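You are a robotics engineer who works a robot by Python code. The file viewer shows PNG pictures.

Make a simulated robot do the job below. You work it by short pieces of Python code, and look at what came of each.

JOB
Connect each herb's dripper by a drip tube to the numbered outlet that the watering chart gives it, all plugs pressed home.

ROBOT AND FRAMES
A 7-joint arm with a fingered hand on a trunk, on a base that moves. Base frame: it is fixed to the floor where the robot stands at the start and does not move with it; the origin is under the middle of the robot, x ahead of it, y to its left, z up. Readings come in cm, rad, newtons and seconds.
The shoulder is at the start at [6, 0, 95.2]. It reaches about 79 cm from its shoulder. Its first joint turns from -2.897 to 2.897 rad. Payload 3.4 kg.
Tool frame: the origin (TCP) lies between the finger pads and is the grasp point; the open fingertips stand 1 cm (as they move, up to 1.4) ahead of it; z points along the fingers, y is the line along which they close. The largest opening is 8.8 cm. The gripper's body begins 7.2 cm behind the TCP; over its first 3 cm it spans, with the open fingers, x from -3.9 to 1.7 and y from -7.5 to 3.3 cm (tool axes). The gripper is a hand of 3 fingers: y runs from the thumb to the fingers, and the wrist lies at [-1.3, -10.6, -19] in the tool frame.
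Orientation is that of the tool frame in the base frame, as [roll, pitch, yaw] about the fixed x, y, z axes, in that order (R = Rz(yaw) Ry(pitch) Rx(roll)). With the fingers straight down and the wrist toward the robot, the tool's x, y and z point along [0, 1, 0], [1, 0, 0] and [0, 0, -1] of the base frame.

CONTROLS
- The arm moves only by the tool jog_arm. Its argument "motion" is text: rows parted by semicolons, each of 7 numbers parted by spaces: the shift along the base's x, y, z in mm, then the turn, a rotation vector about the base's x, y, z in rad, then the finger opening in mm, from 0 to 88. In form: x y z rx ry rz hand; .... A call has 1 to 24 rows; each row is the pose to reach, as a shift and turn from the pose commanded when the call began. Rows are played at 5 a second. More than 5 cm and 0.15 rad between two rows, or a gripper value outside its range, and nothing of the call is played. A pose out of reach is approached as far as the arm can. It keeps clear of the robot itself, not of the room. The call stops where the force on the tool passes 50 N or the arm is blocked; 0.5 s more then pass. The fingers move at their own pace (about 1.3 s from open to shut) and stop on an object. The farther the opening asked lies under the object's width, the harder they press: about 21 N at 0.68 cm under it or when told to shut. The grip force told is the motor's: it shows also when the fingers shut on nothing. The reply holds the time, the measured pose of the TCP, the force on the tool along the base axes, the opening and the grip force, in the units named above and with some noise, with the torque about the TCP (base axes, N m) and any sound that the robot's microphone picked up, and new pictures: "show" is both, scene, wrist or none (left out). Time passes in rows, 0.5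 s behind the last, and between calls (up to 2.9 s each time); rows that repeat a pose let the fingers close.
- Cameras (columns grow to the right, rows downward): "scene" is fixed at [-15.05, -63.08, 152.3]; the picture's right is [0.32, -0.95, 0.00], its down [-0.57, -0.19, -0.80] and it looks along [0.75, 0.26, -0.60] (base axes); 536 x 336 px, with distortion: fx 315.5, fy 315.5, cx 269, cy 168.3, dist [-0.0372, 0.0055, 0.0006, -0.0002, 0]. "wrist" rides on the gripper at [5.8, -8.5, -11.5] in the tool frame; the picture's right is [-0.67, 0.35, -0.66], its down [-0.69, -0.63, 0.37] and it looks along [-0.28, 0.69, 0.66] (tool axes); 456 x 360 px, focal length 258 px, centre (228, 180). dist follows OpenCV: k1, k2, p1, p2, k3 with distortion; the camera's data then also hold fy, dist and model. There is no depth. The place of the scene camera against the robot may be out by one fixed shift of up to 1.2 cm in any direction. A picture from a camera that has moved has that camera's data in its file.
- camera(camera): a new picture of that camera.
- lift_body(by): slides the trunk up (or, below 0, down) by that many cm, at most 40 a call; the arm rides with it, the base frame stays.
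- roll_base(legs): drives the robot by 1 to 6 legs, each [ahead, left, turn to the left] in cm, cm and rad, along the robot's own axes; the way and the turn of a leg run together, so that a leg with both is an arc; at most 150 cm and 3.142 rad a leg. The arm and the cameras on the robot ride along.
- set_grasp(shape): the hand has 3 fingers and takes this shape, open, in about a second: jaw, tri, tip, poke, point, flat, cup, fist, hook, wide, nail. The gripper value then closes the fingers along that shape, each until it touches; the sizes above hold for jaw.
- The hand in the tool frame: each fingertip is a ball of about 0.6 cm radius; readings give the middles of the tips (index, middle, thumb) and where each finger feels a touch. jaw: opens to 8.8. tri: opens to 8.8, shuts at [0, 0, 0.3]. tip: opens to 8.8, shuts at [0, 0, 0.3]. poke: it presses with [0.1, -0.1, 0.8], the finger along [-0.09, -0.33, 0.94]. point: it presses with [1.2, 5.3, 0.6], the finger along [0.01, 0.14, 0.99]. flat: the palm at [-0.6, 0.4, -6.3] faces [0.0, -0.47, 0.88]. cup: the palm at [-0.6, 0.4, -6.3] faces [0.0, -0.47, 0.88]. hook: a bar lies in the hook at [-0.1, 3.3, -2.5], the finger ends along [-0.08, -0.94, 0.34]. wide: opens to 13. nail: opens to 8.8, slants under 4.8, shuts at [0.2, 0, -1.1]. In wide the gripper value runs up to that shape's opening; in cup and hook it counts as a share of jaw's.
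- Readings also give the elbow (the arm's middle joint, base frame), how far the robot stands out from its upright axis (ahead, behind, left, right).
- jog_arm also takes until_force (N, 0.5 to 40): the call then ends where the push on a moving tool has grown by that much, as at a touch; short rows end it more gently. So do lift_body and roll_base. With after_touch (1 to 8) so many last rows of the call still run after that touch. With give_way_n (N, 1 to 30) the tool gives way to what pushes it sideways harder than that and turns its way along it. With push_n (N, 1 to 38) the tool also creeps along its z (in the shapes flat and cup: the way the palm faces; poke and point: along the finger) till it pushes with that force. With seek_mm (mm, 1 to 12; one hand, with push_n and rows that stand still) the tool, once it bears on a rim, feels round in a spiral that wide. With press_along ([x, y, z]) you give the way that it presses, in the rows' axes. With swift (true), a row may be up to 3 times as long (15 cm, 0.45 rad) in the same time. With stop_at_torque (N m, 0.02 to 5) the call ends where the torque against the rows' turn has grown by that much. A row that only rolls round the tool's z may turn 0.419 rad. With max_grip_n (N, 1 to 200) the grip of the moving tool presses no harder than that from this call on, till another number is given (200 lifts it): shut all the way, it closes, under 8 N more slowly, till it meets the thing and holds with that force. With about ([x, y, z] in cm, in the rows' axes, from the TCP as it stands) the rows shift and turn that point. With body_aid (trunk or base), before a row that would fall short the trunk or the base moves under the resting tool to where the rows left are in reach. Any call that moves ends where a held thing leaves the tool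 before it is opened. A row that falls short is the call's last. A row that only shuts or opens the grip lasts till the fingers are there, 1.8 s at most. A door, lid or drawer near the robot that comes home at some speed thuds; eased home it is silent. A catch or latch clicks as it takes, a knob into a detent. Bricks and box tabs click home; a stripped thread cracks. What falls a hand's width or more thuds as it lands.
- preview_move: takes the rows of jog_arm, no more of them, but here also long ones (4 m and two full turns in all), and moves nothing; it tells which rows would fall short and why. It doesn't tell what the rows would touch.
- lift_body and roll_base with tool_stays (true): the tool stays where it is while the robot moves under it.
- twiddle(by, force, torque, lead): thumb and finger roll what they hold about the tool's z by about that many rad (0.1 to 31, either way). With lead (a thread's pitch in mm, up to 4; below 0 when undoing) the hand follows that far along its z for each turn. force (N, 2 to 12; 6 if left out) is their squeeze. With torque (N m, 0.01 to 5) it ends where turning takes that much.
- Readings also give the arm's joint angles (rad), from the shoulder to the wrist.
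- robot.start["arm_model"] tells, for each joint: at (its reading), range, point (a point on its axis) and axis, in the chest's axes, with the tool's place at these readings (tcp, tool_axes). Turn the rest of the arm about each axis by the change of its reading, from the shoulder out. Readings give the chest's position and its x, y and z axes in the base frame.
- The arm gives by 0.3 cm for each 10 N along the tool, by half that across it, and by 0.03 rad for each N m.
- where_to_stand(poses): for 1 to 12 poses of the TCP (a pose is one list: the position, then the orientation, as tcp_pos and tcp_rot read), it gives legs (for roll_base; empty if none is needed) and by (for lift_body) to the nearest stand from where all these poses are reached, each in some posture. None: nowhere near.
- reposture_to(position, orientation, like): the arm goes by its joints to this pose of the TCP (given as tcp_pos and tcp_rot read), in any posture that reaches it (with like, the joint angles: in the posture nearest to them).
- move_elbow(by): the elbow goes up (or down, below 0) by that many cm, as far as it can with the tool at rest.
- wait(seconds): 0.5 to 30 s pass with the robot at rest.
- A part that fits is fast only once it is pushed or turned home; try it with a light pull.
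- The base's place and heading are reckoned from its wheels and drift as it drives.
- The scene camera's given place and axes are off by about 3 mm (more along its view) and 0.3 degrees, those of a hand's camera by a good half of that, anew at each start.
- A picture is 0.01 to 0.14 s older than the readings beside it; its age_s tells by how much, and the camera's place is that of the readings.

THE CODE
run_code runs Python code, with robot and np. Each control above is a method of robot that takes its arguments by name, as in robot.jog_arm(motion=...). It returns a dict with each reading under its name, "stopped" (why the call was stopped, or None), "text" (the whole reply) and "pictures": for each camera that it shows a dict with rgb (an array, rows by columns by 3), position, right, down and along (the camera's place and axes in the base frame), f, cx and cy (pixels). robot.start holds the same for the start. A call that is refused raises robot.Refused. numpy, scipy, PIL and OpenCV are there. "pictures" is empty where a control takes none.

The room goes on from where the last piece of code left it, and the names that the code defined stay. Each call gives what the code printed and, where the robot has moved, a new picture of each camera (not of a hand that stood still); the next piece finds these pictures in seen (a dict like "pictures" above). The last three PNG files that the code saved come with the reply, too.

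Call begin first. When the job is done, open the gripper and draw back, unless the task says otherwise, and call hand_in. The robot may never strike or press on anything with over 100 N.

Request:
begin()

```text
The code runs in /workdir/runs/start0.
time_s: 0.0
tcp_pos: [20.72, -28.52, 104.9]
tcp_rot: [3.139, 0.001, 1.571]
wrist_force: [0.4, 0.6, 0.7]
moment: [-0.02, 0.01, 0.01]
width: 8.74
grip_force: 0.1
shape: jaw
fingertips: [[0.47, 4.92, 0.24], [-0.82, 5.06, 0.27], [0.06, -5.0, 0.1]]
joint angles: [0.047, -0.464, -1.026, 1.777, 0.176, 1.299, -1.108]
elbow: [-4.11, -2.41, 119.1]
trunk travel left (down, up): [-42.5, 16.5]
robot x, y, heading: [0.13, -0.0, 0.006]
stands out: [27.2, 24.5, 23.9, 34.5]
chest position: [-0.15, -0.02, 95.16]
chest axes: [[1.0, 0.0, 0.001], [0.0, 1.0, -0.0001], [-0.001, 0.0001, 1.0]]
at 0 s; pictures: scene, wrist
```

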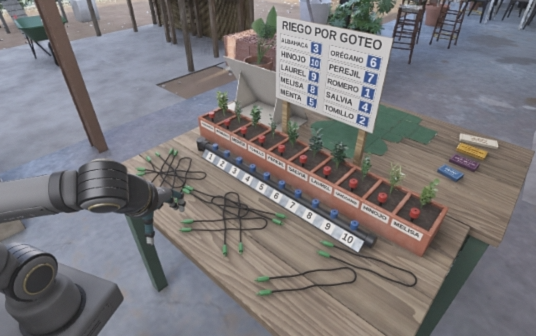

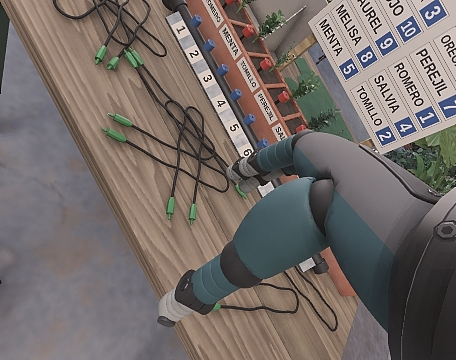

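```python
import cv2, json
from PIL import Image
print(robot.start.keys())
for k,v in robot.start.items():
    if k not in('pictures','text'): print(k,v)
for k,p in robot.start['pictures'].items():
    print(k,{a:b for a,b in p.items() if a!='rgb'})
def up(p,name,s=3,crop=None):
    im=p['rgb'] if isinstance(p,dict) else p
    if crop: im=im[crop[1]:crop[3],crop[0]:crop[2]]
    Image.fromarray(cv2.resize(np.ascontiguousarray(im),None,fx=s,fy=s,interpolation=cv2.INTER_CUBIC)).save(name)
up(robot.start['pictures']['scene'],'s.png',4,(110,10,470,320))
up(robot.start['pictures']['wrist'],'w.png',3)
```

```text
dict_keys(['stopped', 'text', 'time_s', 'tcp_pos', 'tcp_rot', 'wrist_force', 'moment', 'width', 'grip_force', 'shape', 'fingertips', 'joint angles', 'elbow', 'trunk travel left (down, up)', 'robot x, y, heading', 'stands out', 'chest position', 'chest axes', 'pictures', 'arm_model'])
stopped None
time_s 0.0
tcp_pos [20.72, -28.52, 104.9]
tcp_rot [3.139, 0.001, 1.571]
wrist_force [0.4, 0.6, 0.7]
moment [-0.02, 0.01, 0.01]
width 8.74
grip_force 0.1
shape jaw
fingertips [[0.47, 4.92, 0.24], [-0.82, 5.06, 0.27], [0.06, -5.0, 0.1]]
joint angles [0.047, -0.464, -1.026, 1.777, 0.176, 1.299, -1.108]
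elbow [-4.11, -2.41, 119.1]
trunk travel left (down, up) [-42.5, 16.5]
robot x, y, heading [0.13, -0.0, 0.006]
stands out [27.2, 24.5, 23.9, 34.5]
chest position [-0.15, -0.02, 95.16]
chest axes [[1.0, 0.0, 0.001], [0.0, 1.0, -0.0001], [-0.001, 0.0001, 1.0]]
arm_model {'at': [0.04677, -0.46443, -1.02678, 1.77709, 0.17593, 1.29887, -1.10863], 'range': [[-2.86234, 2.86234], [-1.46608, 2.05949], [-2.56563, 2.56563], [0.03491, 2.56563], [-2.86234, 2.86234], [-2.00713, 2.00713], [-3.00197, 3.00197]], 'point': [[6.08, -0.01, -15.32], [6.1, -0.01, 0.03], [2.61, 0.15, 7.02], [-4.09, -2.47, 24.11], [-0.27, -11.59, 27.7], [10.4, -29.79, 28.62], [14.61, -29.79, 23.02]], 'axis': [[-0.001, 0.0001, -1.0], [0.0467, 0.9989, 0.0001], [-0.4466, 0.0208, 0.8945], [0.7887, 0.4813, 0.3826], [0.505, -0.862, 0.0432], [0.7151, 0.446, 0.5382], [0.6012, 0.0005, -0.7991]], 'slides': [False, False, False, False, False, False, False], 'tcp': [20.98, -28.52, 9.63], 'tool_axes': [[-0.0003, 1.0, 0.0004], [1.0, 0.0003, -0.0008], [-0.0008, 0.0004, -1.0]]}
scene {'position': array([-15.05, -63.08, 152.3 ]), 'right': array([ 0.3206, -0.9472,  0.    ]), 'down': array([-0.573 , -0.1939, -0.7963]), 'along': array([ 0.7542,  0.2553, -0.605 ]), 'f': 315.5, 'cx': 269.0, 'cy': 168.3, 'fy': 315.5, 'dist': array([-0.0372,  0.0055,  0.0006, -0.0002,  0.    ]), 'model': 'radial', 'age_s': 0.104}
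wrist {'position': array([ 12.31, -22.69, 116.26]), 'right': array([ 0.3474, -0.67  ,  0.656 ]), 'down': array([-0.6286, -0.6856, -0.3673]), 'along': array([ 0.6958, -0.2848, -0.6593]), 'f': 258.1, 'cx': 228.0, 'cy': 180.0, 'age_s': 0.099}
at 0 s; pictures: s.png, w.png
```

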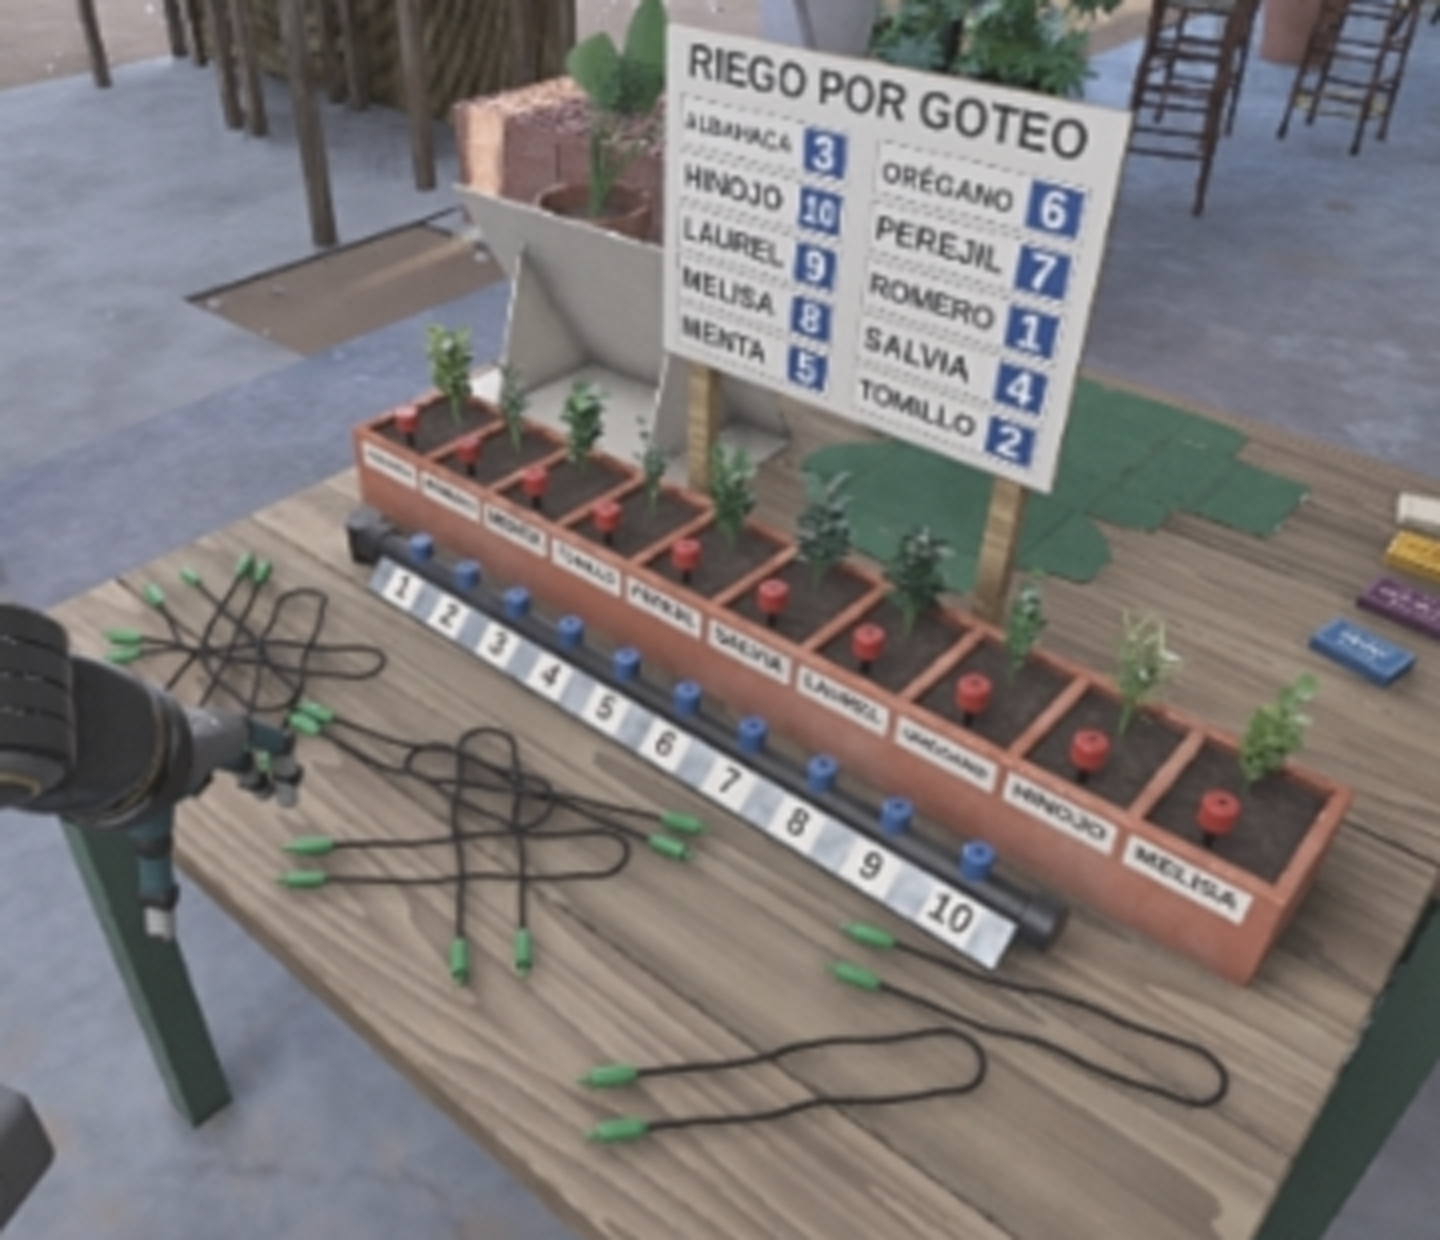

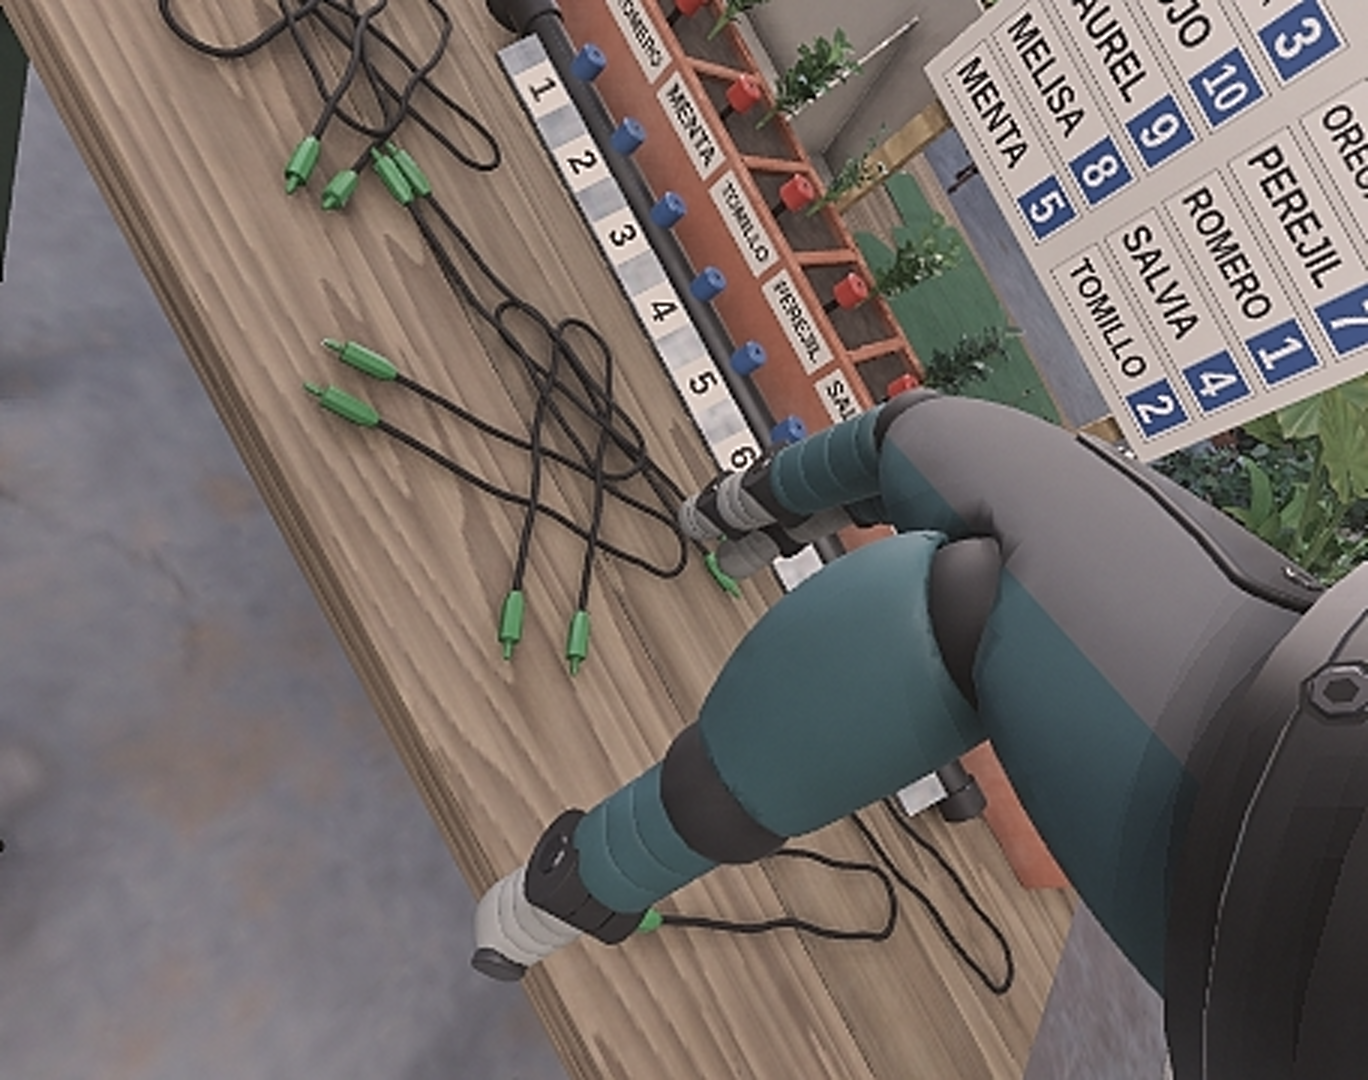

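```python
from scipy.spatial.transform import Rotation as Rot
np.set_printoptions(precision=2,suppress=True,linewidth=150)
def camR(p): return np.array([p['right'],p['down'],p['along']],float)
def Kof(p): return np.array([[p['f'],0,p['cx']],[0,p.get('fy',p['f']),p['cy']],[0,0,1.]])
def ray(p,uv):
    d=p.get('dist',np.zeros(5))
    n=cv2.undistortPoints(np.array([[uv]],float),Kof(p),np.array(d,float))[0,0]
    v=camR(p).T@np.array([n[0],n[1],1.]); return np.array(p['position'],float),v/np.linalg.norm(v)
def proj(p,X):
    X=np.atleast_2d(np.array(X,float)); c=(X-p['position'])@camR(p).T
    d=p.get('dist',np.zeros(5))
    uv,_=cv2.projectPoints(c,np.zeros(3),np.zeros(3),Kof(p),np.array(d,float))
    uv=uv[:,0]
    return uv[0] if len(uv)==1 else uv
def onz(p,uv,z):
    o,d=ray(p,uv); return o+d*(z-o[2])/d[2]
def tri(obs):
    A=np.zeros((3,3));b=np.zeros(3)
    for p,uv in obs:
        o,d=ray(p,uv);M=np.eye(3)-np.outer(d,d);A+=M;b+=M@o
    X=np.linalg.solve(A,b)
    return X,[float(np.round(np.linalg.norm(proj(p,X)-uv),1)) for p,uv in obs]
S0=robot.start['pictures']['scene'];W0=robot.start['pictures']['wrist']
def sc(u,v): return ((u+.5)/4-.5+110,(v+.5)/4-.5+10)
def wc(u,v): return ((u+.5)/3-.5,(v+.5)/3-.5)
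for n,a,b in [('o1',(421,543),(592,58)),('o2',(467,569),(630,131)),('o3',(516,597),(671,205)),('o4',(570,626),(711,280)),('o5',(626,659),(751,355)),
 ('d3',(535,477),(746,91)),('d4',(607,513),(799,190)),('d5',(686,550),(853,288)),
 ('pl',(458,957),(511,617)),('pl',(523,948),(578,637)),('pl',(310,846),(368,361)),('pl',(305,879),(349,406)),('board',(666,352),(925,66)),('board',(1050,492),(1145,460))]:
    print(n,tri([(S0,sc(*a)),(W0,wc(*b))]))
```

```text
o1 (array([77.62, -8.9 , 84.19]), [0.8, 1.5])
o2 (array([ 75.42, -14.92,  83.8 ]), [0.8, 1.4])
o3 (array([ 72.63, -21.28,  83.85]), [0.9, 1.4])
o4 (array([ 70.32, -27.62,  83.57]), [0.7, 1.2])
o5 (array([ 67.54, -34.  ,  83.46]), [0.8, 1.3])
d3 (array([ 83.87, -18.85,  90.08]), [0.7, 1.3])
d4 (array([ 80.27, -27.65,  89.85]), [0.9, 1.5])
d5 (array([ 76.85, -36.49,  89.7 ]), [0.9, 1.4])
pl (array([ 36.99, -31.74,  78.1 ]), [1.4, 2.5])
pl (array([ 39.22, -35.92,  78.09]), [1.2, 2.0])
pl (array([ 42.68, -16.19,  78.89]), [1.6, 3.0])
pl (array([ 39.88, -17.34,  78.37]), [1.6, 3.0])
board (array([ 96.2 , -28.11,  99.53]), [1.4, 2.5])
board (array([ 80.92, -66.36,  99.42]), [1.5, 2.0])
at 0 s; pictures: none, as the robot has not moved
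```

```python
def ortho(p,z,x0,x1,y0,y1,s=10,name=None,grid=10):
    xs=np.arange(x1,x0,-1/s);ys=np.arange(y1,y0,-1/s)
    Y,X=np.meshgrid(ys,xs)
    P=np.stack([X,Y,np.full_like(X,z)],-1).reshape(-1,3)
    c=(P-p['position'])@camR(p).T
    x=c[:,0]/c[:,2];y=c[:,1]/c[:,2]
    d=p.get('dist',np.zeros(5));r2=x*x+y*y
    k=1+d[0]*r2+d[1]*r2*r2+d[4]*r2**3
    xd=x*k+2*d[2]*x*y+d[3]*(r2+2*x*x);yd=y*k+d[2]*(r2+2*y*y)+2*d[3]*x*y
    u=xd*p['f']+p['cx'];v=yd*p.get('fy',p['f'])+p['cy'];u[c[:,2]<=0]=-10
    im=cv2.remap(p['rgb'],u.reshape(X.shape).astype(np.float32),v.reshape(X.shape).astype(np.float32),cv2.INTER_CUBIC)
    if grid:
        for gx in np.arange(np.ceil(x0/grid)*grid,x1,grid):
            r=int((x1-gx)*s);cv2.line(im,(0,r),(8,r),(255,255,0),1);cv2.putText(im,'%g'%gx,(10,r+4),0,.45,(255,255,0),1)
            for gy in np.arange(np.ceil(y0/grid)*grid,y1,grid):
                cv2.drawMarker(im,(int((y1-gy)*s),r),(255,255,0),cv2.MARKER_CROSS,5,1)
        for gy in np.arange(np.ceil(y0/grid)*grid,y1,grid):
            q=int((y1-gy)*s);cv2.putText(im,'%g'%gy,(q-10,14),0,.45,(255,255,0),1)
    if name: Image.fromarray(im).save(name)
    return im
ortho(S0,78,0,110,-110,35,9,'o.png');
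```

```text
at 0 s; pictures: o.png
```

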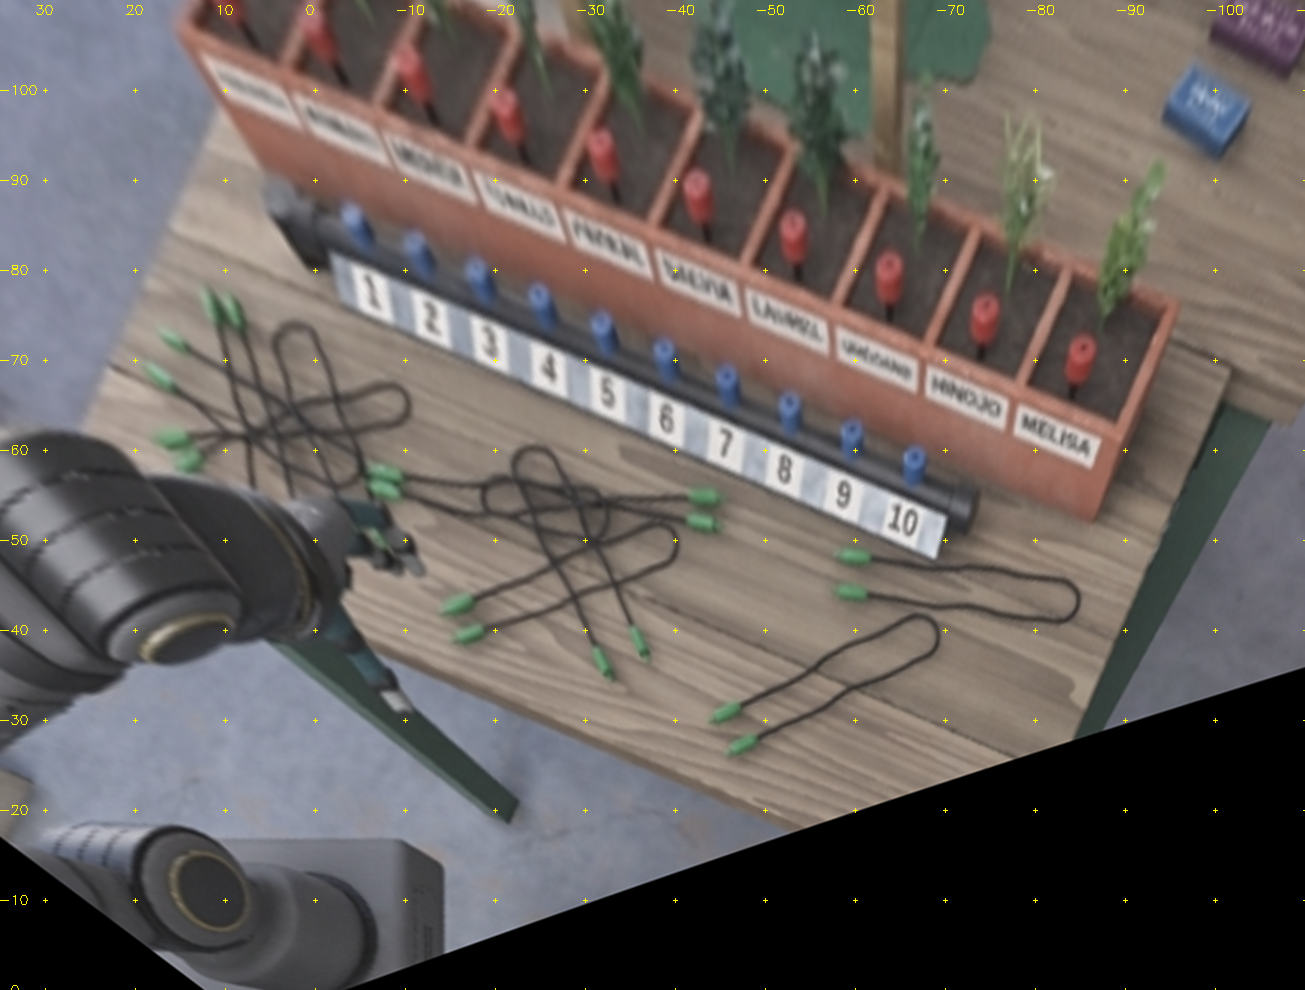

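```python
import time
AM=robot.start['arm_model']
q_at=np.array(AM['at']);QR=np.array(AM['range']);JP=np.array(AM['point']);JA=np.array(AM['axis']);JA/=np.linalg.norm(JA,axis=1)[:,None]
T_at=np.array(AM['tcp']);R_at=np.array(AM['tool_axes']).T
def rodr(a,t):
    K=np.array([[0,-a[2],a[1]],[a[2],0,-a[0]],[-a[1],a[0],0]]);return np.eye(3)+np.sin(t)*K+(1-np.cos(t))*K@K
def fk(q,full=False):
    R=np.eye(3);t=np.zeros(3);ps=[];ax=[]
    for i in range(7):
        ps.append(R@JP[i]+t);ax.append(R@JA[i])
        Ri=rodr(JA[i],q[i]-q_at[i]);t=R@(JP[i]-Ri@JP[i])+t;R=R@Ri
    if full: return R@T_at+t,R@R_at,np.array(ps),np.array(ax)
    return R@T_at+t,R@R_at
p,R,ps,ax=fk(np.zeros(7),True);print(p,R,ps,ax,sep='\n')
def Rof(r): return Rot.from_euler('xyz',r['tcp_rot']).as_matrix()
print(robot.preview_move(motion='0 -200 0 0 0 0 88')['text'])
```

```text
[ 9.12  1.24 78.67]
[[-0.  -0.8  0.6]
 [ 1.  -0.   0. ]
 [ 0.   0.6  0.8]]
[[  6.08  -0.01 -15.32]
 [  6.1   -0.01   0.03]
 [  6.11  -0.01   7.84]
 [  9.54  -0.02  26.07]
 [  6.13  -0.03  36.01]
 [  6.14  -0.02  57.13]
 [  6.15  -0.03  64.14]]
[[-0.  0. -1.]
 [-0.  1.  0.]
 [ 0. -0.  1.]
 [-0.  1.  0.]
 [ 0. -0.  1.]
 [-0.  1.  0.]
 [ 0. -0.  1.]]
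every row is in reach
fingertips at the last pose, as now bent (base frame): [[25.8, -48.0, 104.6], [25.9, -49.4, 104.5], [15.9, -48.5, 104.7]]
at 0 s; pictures: scene, wrist
```

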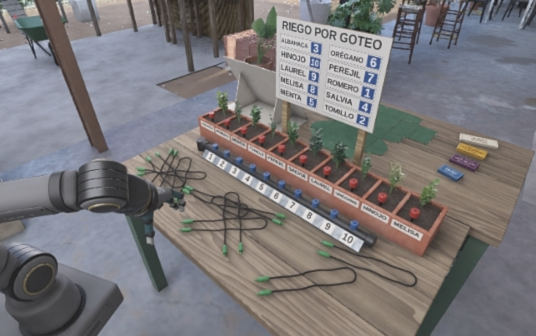

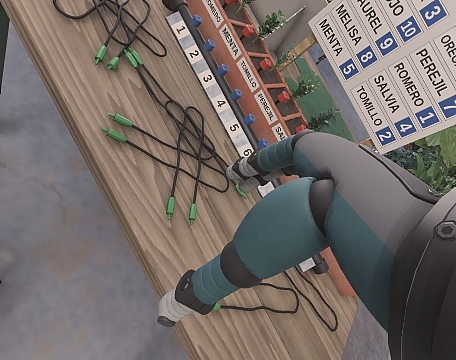

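```python
LAST=[robot.start]
def brief(r,tag=''):
    print(tag,'t=%.0f'%r['time_s'],'tcp',r['tcp_pos'],'rot',r['tcp_rot'],'F',r['wrist_force'],'w',r['width'],'g',r['grip_force'],'STOP:%s'%r['stopped'] if r['stopped'] else '')
def call(fn,**k):
    r=getattr(robot,fn)(**k)
    if 'tcp_pos' in r: LAST[0]=r
    return r
def cur(): return np.array(LAST[0]['tcp_pos'],float),Rof(LAST[0])
r=call('lift_body',by=10);brief(r)
r=call('roll_base',legs=[[-1.5,-26,0],[0,0,-0.395]]);print(r['text'])
```

```text
t=2 tcp [20.82, -28.4, 114.73] rot [3.139, 0.001, 1.571] F [0.5, 0.1, 0.1] w 8.74 g 0.0 
time_s: 5.0
tcp_pos: [6.88, -60.35, 114.88]
tcp_rot: [3.139, -0.001, 1.178]
wrist_force: [-0.3, -0.2, -0.6]
moment: [0.01, 0.01, 0.0]
width: 8.74
grip_force: 0.0
shape: jaw
fingertips: [[0.47, 4.92, 0.24], [-0.82, 5.06, 0.27], [0.06, -5.0, 0.1]]
joint angles: [0.049, -0.463, -1.026, 1.775, 0.18, 1.302, -1.11]
elbow: [-6.1, -26.56, 129.19]
trunk travel left (down, up): [-52.4, 6.6]
robot x, y, heading: [-1.99, -25.94, -0.395]
stands out: [27.6, 27.9, 27.1, 34.5]
chest position: [-1.58, -26.0, 105.07]
chest axes: [[0.9235, -0.3835, 0.0009], [0.3835, 0.9235, 0.0002], [-0.0009, 0.0002, 1.0]]
at 5 s; pictures: scene, wrist
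```

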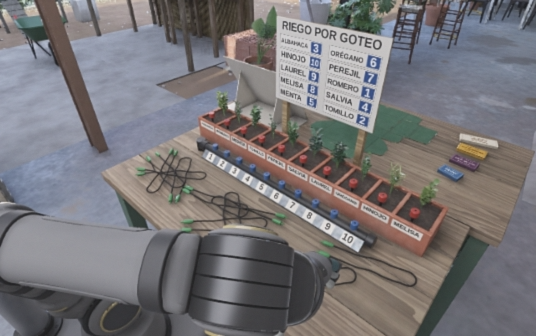

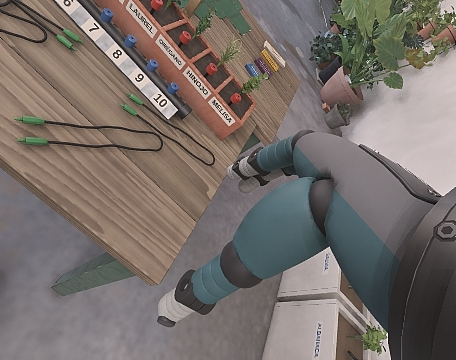

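```python
N_=np.array([0.923,-0.385,0]);L_=np.array([0.385,0.923,0]);Z_=np.array([0,0,1.])
GRIP=[88.]
def rowstr(dp,rv,w): return '%.2f %.2f %.2f %.4f %.4f %.4f %.1f'%(*(np.array(dp)*10),*rv,w)
def move(p=None,R=None,w=None,step=4.0,rstep=0.13,hold=1,show='none',quiet=False,**kw):
    p0,R0=cur()
    p=p0 if p is None else np.array(p,float);R=R0 if R is None else R
    if w is not None: GRIP[0]=w
    dp=p-p0;rv=Rot.from_matrix(R@R0.T).as_rotvec()
    n=max(1,int(np.ceil(max(np.linalg.norm(dp)/step,np.linalg.norm(rv)/rstep))))
    done=0
    while done<n:
        m=min(22,n-done)
        rows=[rowstr(dp*(i+1)/n,rv*(i+1)/n,GRIP[0]) for i in range(m)]
        done+=m
        if done>=n: rows+= [rows[-1]]*hold
        r=call('jog_arm',motion=';'.join(rows),show=show if done>=n else 'none',**kw)
        if r['stopped']: break
    if not quiet or r['stopped']: brief(r,'move')
    e=np.linalg.norm(np.array(r['tcp_pos'])-p)
    if e>0.5 and not r['stopped']: print('  off by %.2f'%e, r['text'][:200] if 'short' in r['text'] else '')
    return r
def Rdown(yaw):
    # fingers down, tool y along heading yaw
    y=np.array([np.cos(yaw),np.sin(yaw),0]);z=-Z_;return np.array([np.cross(y,z),y,z]).T
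def wpic():
    r=robot.camera(camera='wrist')
    if 'tcp_pos' in r: LAST[0]=r
    p=r['pictures']['wrist'];p['tcp']=cur();return p
def spic():
    r=robot.camera(camera='scene');return r['pictures']['scene']
r=move([25,-48,100],Rdown(-0.395),w=40)
r=move([29,-47,86],Rdown(-0.395),w=30)
A=wpic();print(robot.camera(camera='wrist').keys());up(A,'w.png',3)
print(r['text'])
```

```text
move t=8 tcp [24.86, -47.76, 100.14] rot [3.139, -0.001, 1.178] F [0.0, 0.2, 0.0] w 3.98 g 0.1 
move t=9 tcp [25.63, -47.9, 97.72] rot [3.139, -0.001, 1.178] F [-0.6, 0.1, 0.1] w 2.89 g 0.0 
  off by 12.23 time_s: 8.7
tcp_pos: [25.63, -47.9, 97.72]
tcp_rot: [3.139, -0.001, 1.178]
wrist_force: [-0.6, 0.1, 0.1]
moment: [-0.02, 0.02, 0.0]
width: 2.89
grip_force: 0.0
shape: jaw
fingertips: [[0.53, 1.81, 0.2
dict_keys(['stopped', 'text', 'taken', 'pictures'])
time_s: 8.7
tcp_pos: [25.63, -47.9, 97.72]
tcp_rot: [3.139, -0.001, 1.178]
wrist_force: [-0.6, 0.1, 0.1]
moment: [-0.02, 0.02, 0.0]
width: 2.89
grip_force: 0.0
shape: jaw
fingertips: [[0.53, 1.81, 0.24], [-0.87, 2.01, 0.36], [-0.05, -1.76, 0.16]]
joint angles: [0.127, -0.482, -0.396, 2.562, 0.293, 0.478, -0.757]
elbow: [-4.7, -24.76, 129.59]
out of reach, approached as far as the arm can: row 1 (row 1: joint 4 at its end (1 is at the shoulder); short by 1.3 cm and 0.0 rad)
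joints allow a turn about the tool's z of: [0.0, -2.443]
trunk travel left (down, up): [-52.4, 6.6]
robot x, y, heading: [-1.99, -25.94, -0.394]
stands out: [38.6, 27.9, 27.1, 27.5]
chest position: [-1.55, -25.95, 105.02]
chest axes: [[0.9239, -0.3826, 0.0009], [0.3826, 0.9239, -0.0004], [-0.0006, 0.0007, 1.0]]
at 9 s; pictures: scene, wrist, w.png
```

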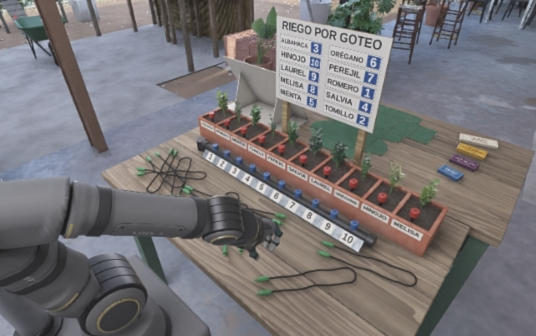

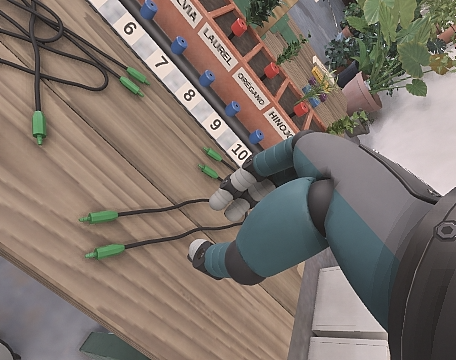

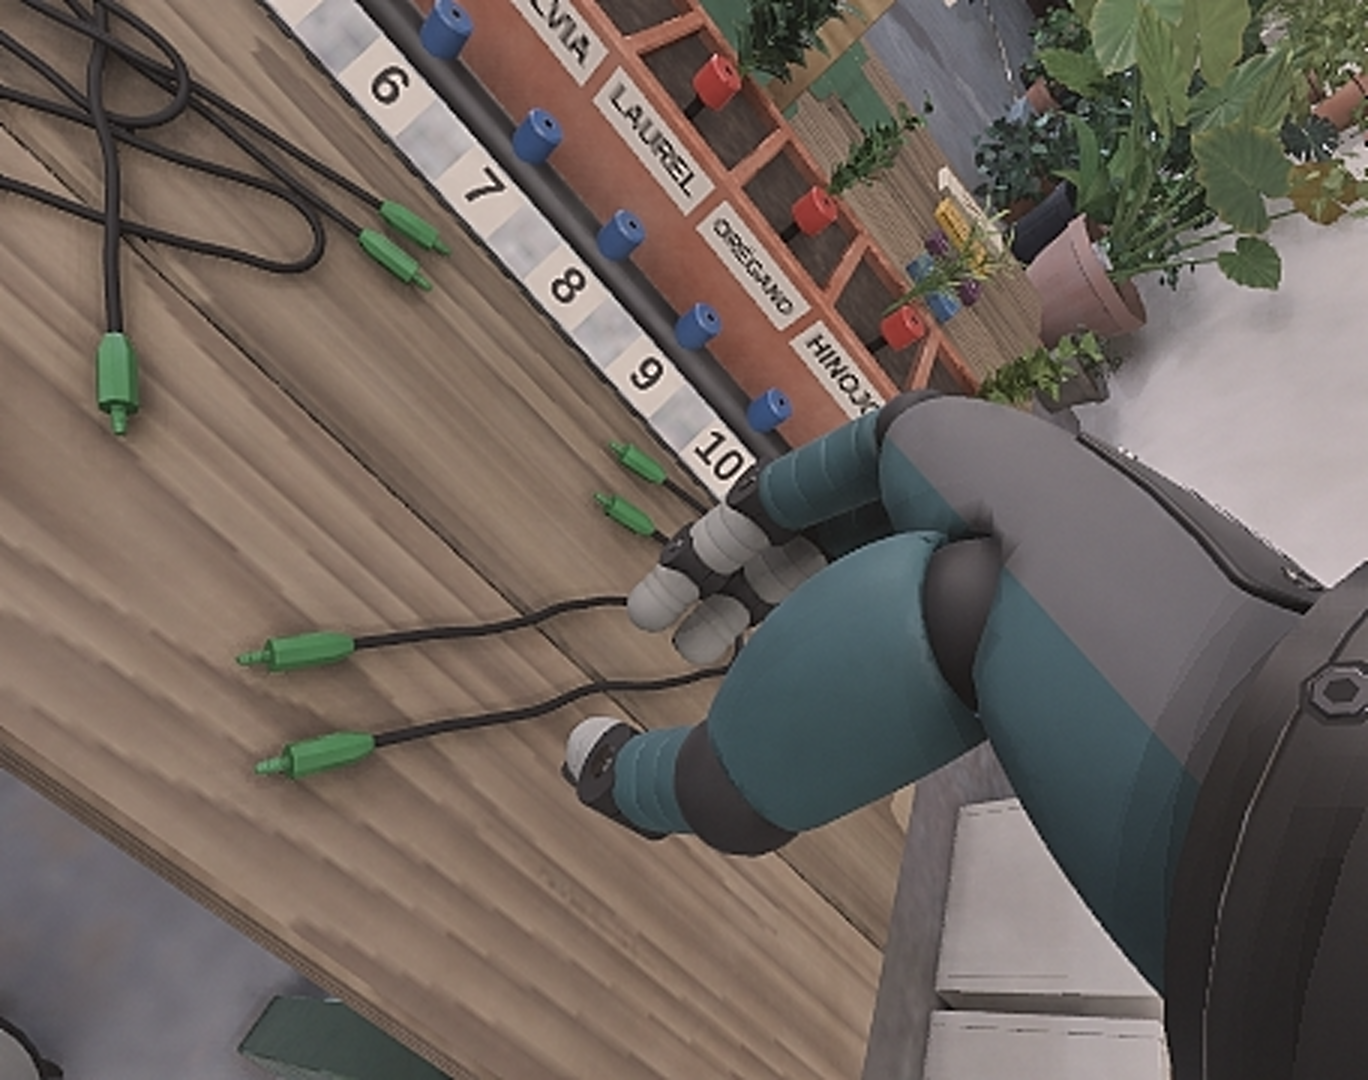

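```python
ims=[]
for sh in ['jaw','tri','tip','nail']:
    r=call('set_grasp',shape=sh)
    for w in [26,13]:
        r=move(w=w,hold=5,quiet=True)
        print(sh,w,r['width'],r['fingertips'])
    p=wpic();ims.append(cv2.resize(p['rgb'][140:320,140:320],None,fx=3.5,fy=3.5,interpolation=cv2.INTER_CUBIC))
Image.fromarray(np.vstack([np.hstack(ims[:2]),np.hstack(ims[2:])])).save('w.png')
print(LAST[0]['text'])
```

```text
jaw 26 2.45 [[0.5, 1.86, 0.4], [-0.89, 1.94, 0.29], [0.02, -1.84, 0.23]]
jaw 13 1.3 [[0.52, 1.29, 0.29], [-0.82, 1.18, 0.3], [-0.01, -1.31, 0.25]]
tri 26 2.67 [[0.73, 1.89, 0.26], [-0.66, 1.93, 0.3], [0.06, -2.03, 0.33]]
tri 13 1.3 [[0.74, 1.28, 0.38], [-0.57, 1.31, 0.31], [0.0, -1.34, 0.19]]
tip 26 2.44 [[-0.01, 1.92, 0.31], [-0.71, -0.37, -4.01], [0.04, -2.06, 0.13]]
tip 13 0.97 [[0.14, 1.12, 0.45], [-0.78, -0.35, -3.94], [-0.04, -1.26, 0.32]]
nail 26 2.6 [[0.18, 1.87, -1.11], [-0.78, -0.35, -3.94], [0.17, -1.98, -1.2]]
nail 13 1.25 [[0.23, 1.17, -0.95], [-0.69, -0.29, -3.9], [0.2, -1.26, -1.15]]
time_s: 30.2
tcp_pos: [25.64, -47.91, 97.72]
tcp_rot: [3.139, -0.001, 1.178]
wrist_force: [-0.1, -0.4, 0.7]
mean force: [0.08, 0.0, 0.06]
moment: [0.0, 0.02, -0.01]
width: 1.25
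grip_force: 0.1
shape: nail
fingertips: [[0.23, 1.17, -0.95], [-0.69, -0.29, -3.9], [0.2, -1.26, -1.15]]
joint angles: [0.127, -0.482, -0.396, 2.562, 0.291, 0.478, -0.757]
elbow: [-4.7, -24.76, 129.59]
joints allow a turn about the tool's z of: [0.0, -2.443]
trunk travel left (down, up): [-52.4, 6.6]
robot x, y, heading: [-1.99, -25.94, -0.394]
stands out: [38.2, 27.9, 27.1, 27.5]
chest position: [-1.55, -25.95, 105.02]
chest axes: [[0.9239, -0.3826, 0.0008], [0.3826, 0.9239, -0.0004], [-0.0006, 0.0007, 1.0]]
at 30 s; pictures: scene, wrist, w.png
```

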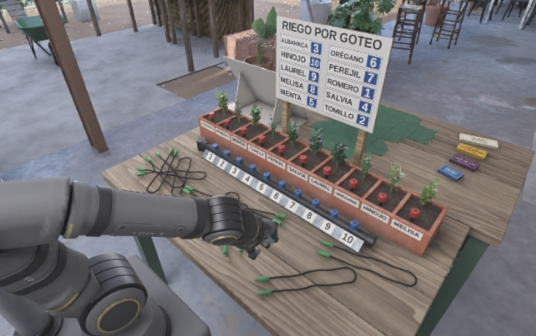

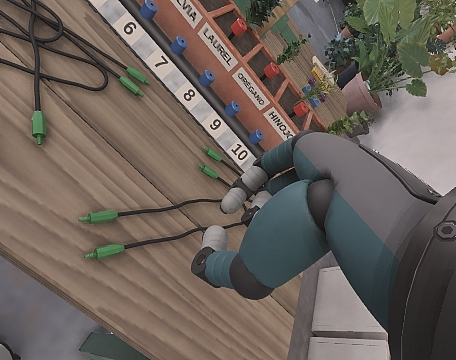

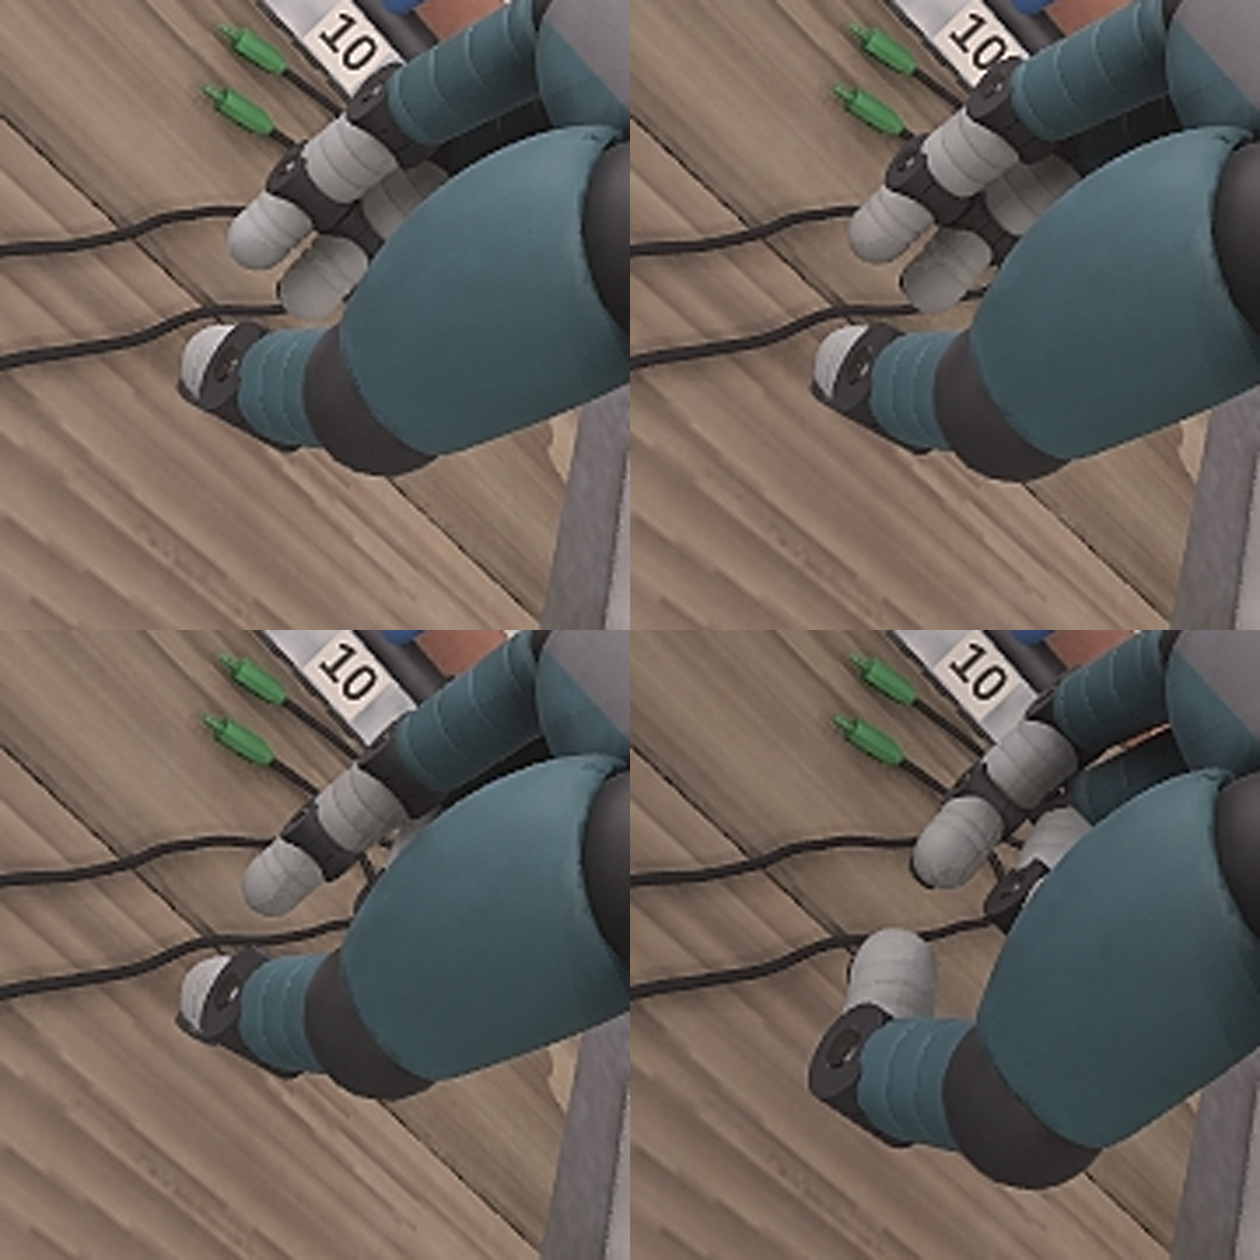

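```python
P0,RT0,PS0,AX0=fk(np.zeros(7),True)
SH=PS0[1].copy();E0=PS0[3]-SH;W0_=PS0[5]-SH;WT=RT0.T@(PS0[5]-P0)
E0[1]=0;W0_[1]=0
def Ry(t): return np.array([[np.cos(t),0,np.sin(t)],[0,1,0],[-np.sin(t),0,np.cos(t)]])
def Rz(t): return np.array([[np.cos(t),-np.sin(t),0],[np.sin(t),np.cos(t),0],[0,0,1]])
_q4=np.linspace(0.25,2.9,400);_d4=np.array([np.linalg.norm(E0+Ry(t)@(W0_-E0)) for t in _q4])
def zyz(M):
    b=np.arccos(np.clip(M[...,2,2],-1,1));a=np.arctan2(M[...,1,2],M[...,0,2]);c=np.arctan2(M[...,2,1],-M[...,2,0])
    wr=lambda x:(x+np.pi)%(2*np.pi)-np.pi
    return [(a,b,c),(wr(a+np.pi),-b,wr(c+np.pi))]
def chest():
    r=LAST[0];return np.array(r['chest position'],float),np.array(r['chest axes'],float).T
def ikall(p,R,ch=None,n=72):
    cp,cR=ch if ch else chest()
    pl=cR.T@(np.array(p)-cp);Rl=cR.T@R
    w=pl+Rl@WT-SH;d=np.linalg.norm(w)
    if d>_d4[0] or d<_d4[-1]: return np.zeros((0,7)),np.zeros((0,3)),d
    q4=np.interp(-d,-_d4,_q4);w3=E0+Ry(q4)@(W0_-E0)
    u=w/d;v=w3/np.linalg.norm(w3);ax=np.cross(v,u);A0=Rot.from_rotvec(ax/np.linalg.norm(ax)*np.arccos(np.clip(v@u,-1,1))).as_matrix()
    R03=Rot.from_rotvec(np.outer(np.linspace(-np.pi,np.pi,n,endpoint=False),u)).as_matrix()@A0
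    M=np.transpose(R03@Ry(q4),(0,2,1))@(Rl@RT0.T)
    el=(R03@E0+SH)@cR.T+cp
    Q=[];EL=[]
    for a,b,c in zyz(R03):
        for d5,e,f in zyz(M):
            Q.append(np.stack([-a,b,c,np.full(n,q4),d5,e,f],1));EL.append(el)
    return np.vstack(Q),np.vstack(EL),d
def margin(Q): return np.minimum(Q-QR[:,0],QR[:,1]-Q).min(-1)
def ikbest(p,R,ch=None,minel=88,like=None,wl=0.3):
    Q,EL,d=ikall(p,R,ch)
    if len(Q)==0: return -9,None,d
    m=margin(Q);s=np.minimum(m,0.6)-np.maximum(0,minel-EL[:,2])*0.1
    if like is not None: s=s-wl*np.linalg.norm(Q-like,axis=1)
    i=np.argmax(s);return m[i],Q[i],d
q=np.array(LAST[0]['joint angles']);print(q,ikbest(*cur(),like=q,wl=5))
def Rpick(a,th):
    # a: horizontal tip direction; tool tilted th from vertical toward the tip; tool +x on tip side
    a=np.array([a[0],a[1],0.]);a/=np.linalg.norm(a)
    z=np.sin(th)*a-np.cos(th)*Z_;x=np.cos(th)*a+np.sin(th)*Z_
    return np.array([x,np.cross(z,x),z]).T
def Rins(yaw,th):
    # plug (cos th,0,sin th in tool) points down; fingers point horizontally along yaw
    h=np.array([np.cos(yaw),np.sin(yaw),0])
    z=np.cos(th)*h-np.sin(th)*Z_;x=-np.sin(th)*h-np.cos(th)*Z_
    return np.array([x,np.cross(z,x),z]).T
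H0=-0.395
def stand(n,l,z,h=H0): return (n*N_+l*L_+z*Z_,Rz(h))
th=np.radians(45)
print('insert dripper (n=85,l=0,z=92), stand n=12')
for yaw in range(-120,121,20):
    R=Rins(H0+np.radians(yaw),th);m,q,d=ikbest(85*N_+92*Z_,R,stand(12,0,105));print(yaw,'%.2f %.1f'%(m,d),q, 'wrist off',np.array([N_,L_,Z_])@(R@WT))
print('pick at n=52')
for yaw in range(-180,180,30):
    a=Rz(H0+np.radians(yaw))@[1,0,0];R=Rpick(a,th);m,q,d=ikbest(52*N_+79*Z_,R,stand(12,0,105));print(yaw,'%.2f %.1f'%(m,d),q)
```

```text
[ 0.13 -0.48 -0.4   2.56  0.29  0.48 -0.76] (np.float64(-0.001333879627625656), array([ 0.18, -0.48, -0.35,  2.57,  0.35,  0.48, -0.81]), np.float64(23.252019250815092))
insert dripper (n=85,l=0,z=92), stand n=12
-120 -9.00 66.0 None wrist off [-2.92 16.15 14.31]
-100 -9.00 60.3 None wrist off [-8.27 14.18 14.31]
-80 0.60 55.3 [-0.62  1.46 -1.38  0.8   0.78  0.67 -0.32] wrist off [-12.62  10.5   14.31]
-60 0.63 51.8 [-0.73  1.43 -1.42  1.15  1.66  0.54 -1.37] wrist off [-15.45   5.55  14.31]
-40 0.62 50.5 [-0.67  1.44 -1.45  1.24  2.19  0.82 -2.05] wrist off [-16.41  -0.07  14.31]
-20 0.66 51.8 [ 0.34  0.96  0.39  1.14  0.74  0.37 -2.34] wrist off [-15.4   -5.68  14.31]
0 0.61 55.4 [ 0.43  1.19  0.61  0.78  0.41  0.8  -2.39] wrist off [-12.53 -10.6   14.31]
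20 -9.00 60.5 None wrist off [ -8.15 -14.25  14.31]
40 -9.00 66.1 None wrist off [ -2.78 -16.18  14.31]
60 -9.00 71.7 None wrist off [  2.92 -16.15  14.31]
80 -9.00 76.5 None wrist off [  8.27 -14.18  14.31]
100 -9.00 80.2 None wrist off [ 12.62 -10.5   14.31]
120 -9.00 82.5 None wrist off [15.45 -5.55 14.31]
pick at n=52
-180 0.44 51.2 [ 0.58  1.3   0.61  1.19 -0.03  1.56 -1.41]
-150 0.21 53.4 [ 0.19  1.3   0.28  1.01 -0.01  1.8  -1.79]
-120 0.22 52.5 [-0.18  1.24 -0.06  1.09 -0.03  1.79 -2.21]
-90 0.45 48.7 [-0.52  1.13 -0.29  1.37 -0.14  1.55 -2.54]
-60 0.60 42.3 [-0.27  0.95  0.22  1.74 -0.83  1.41 -2.36]
-30 0.45 34.2 [-1.7   1.56 -1.13  2.12  0.71  0.8   2.56]
0 0.11 26.0 [-2.1   1.94 -1.05  2.46  1.72  0.67  1.63]
30 -0.08 21.2 [-2.21  2.13 -0.73  2.65  2.87  0.82  0.61]
60 -0.00 23.3 [-0.82  1.22 -0.86  2.57  2.85  1.49 -1.32]
90 0.29 30.5 [-0.49  1.23 -0.94  2.28  2.25  1.71 -1.61]
120 0.64 38.9 [ 0.08  0.94 -0.46  1.91  1.44  1.37 -1.79]
150 0.61 46.1 [ 0.31  1.03 -0.09  1.53  0.83  1.4  -1.67]
at 30 s; pictures: none, as the robot has not moved
```

```python
def NL(n,l,z): return n*N_+l*L_+z*Z_
def nl(p): return np.array([np.dot(p,N_),np.dot(p,L_),p[2]])
r=call('set_grasp',shape='tip');GRIP[0]=26
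RI=Rins(H0-np.radians(40),th)
r=move(NL(52,-34,100),Rdown(H0))
r=move(NL(68,-34,99),RI);print(r['joint angles'],r['elbow'])
V=[wpic()]
r=move(NL(68,-22,99),RI);V.append(wpic())
r=move(NL(71,-42,94),RI);V.append(wpic())
for i in range(3): up(V[i],'w%d.png'%i,2.5)
```

```text
move t=33 tcp [34.92, -51.17, 99.89] rot [-3.132, 0.0, 1.179] F [-0.3, -0.3, 0.3] w 2.69 g 3.1 
move t=36 tcp [49.77, -57.54, 99.03] rot [3.134, 0.789, 2.038] F [-0.6, 0.9, 0.5] w 2.53 g 0.1 
[0.122, 0.307, -0.152, 1.899, 1.621, 0.34, -2.831] [13.58, -33.89, 128.73]
move t=37 tcp [54.22, -46.7, 99.34] rot [3.139, 0.782, 2.047] F [-1.2, 0.2, -0.2] w 2.53 g 0.2 
move t=39 tcp [49.54, -66.23, 93.52] rot [-3.141, 0.788, 2.052] F [0.3, 0.4, 0.2] w 2.53 g 0.1 
  off by 0.53
at 39 s; pictures: scene, wrist, w0.png, w1.png, w2.png
```

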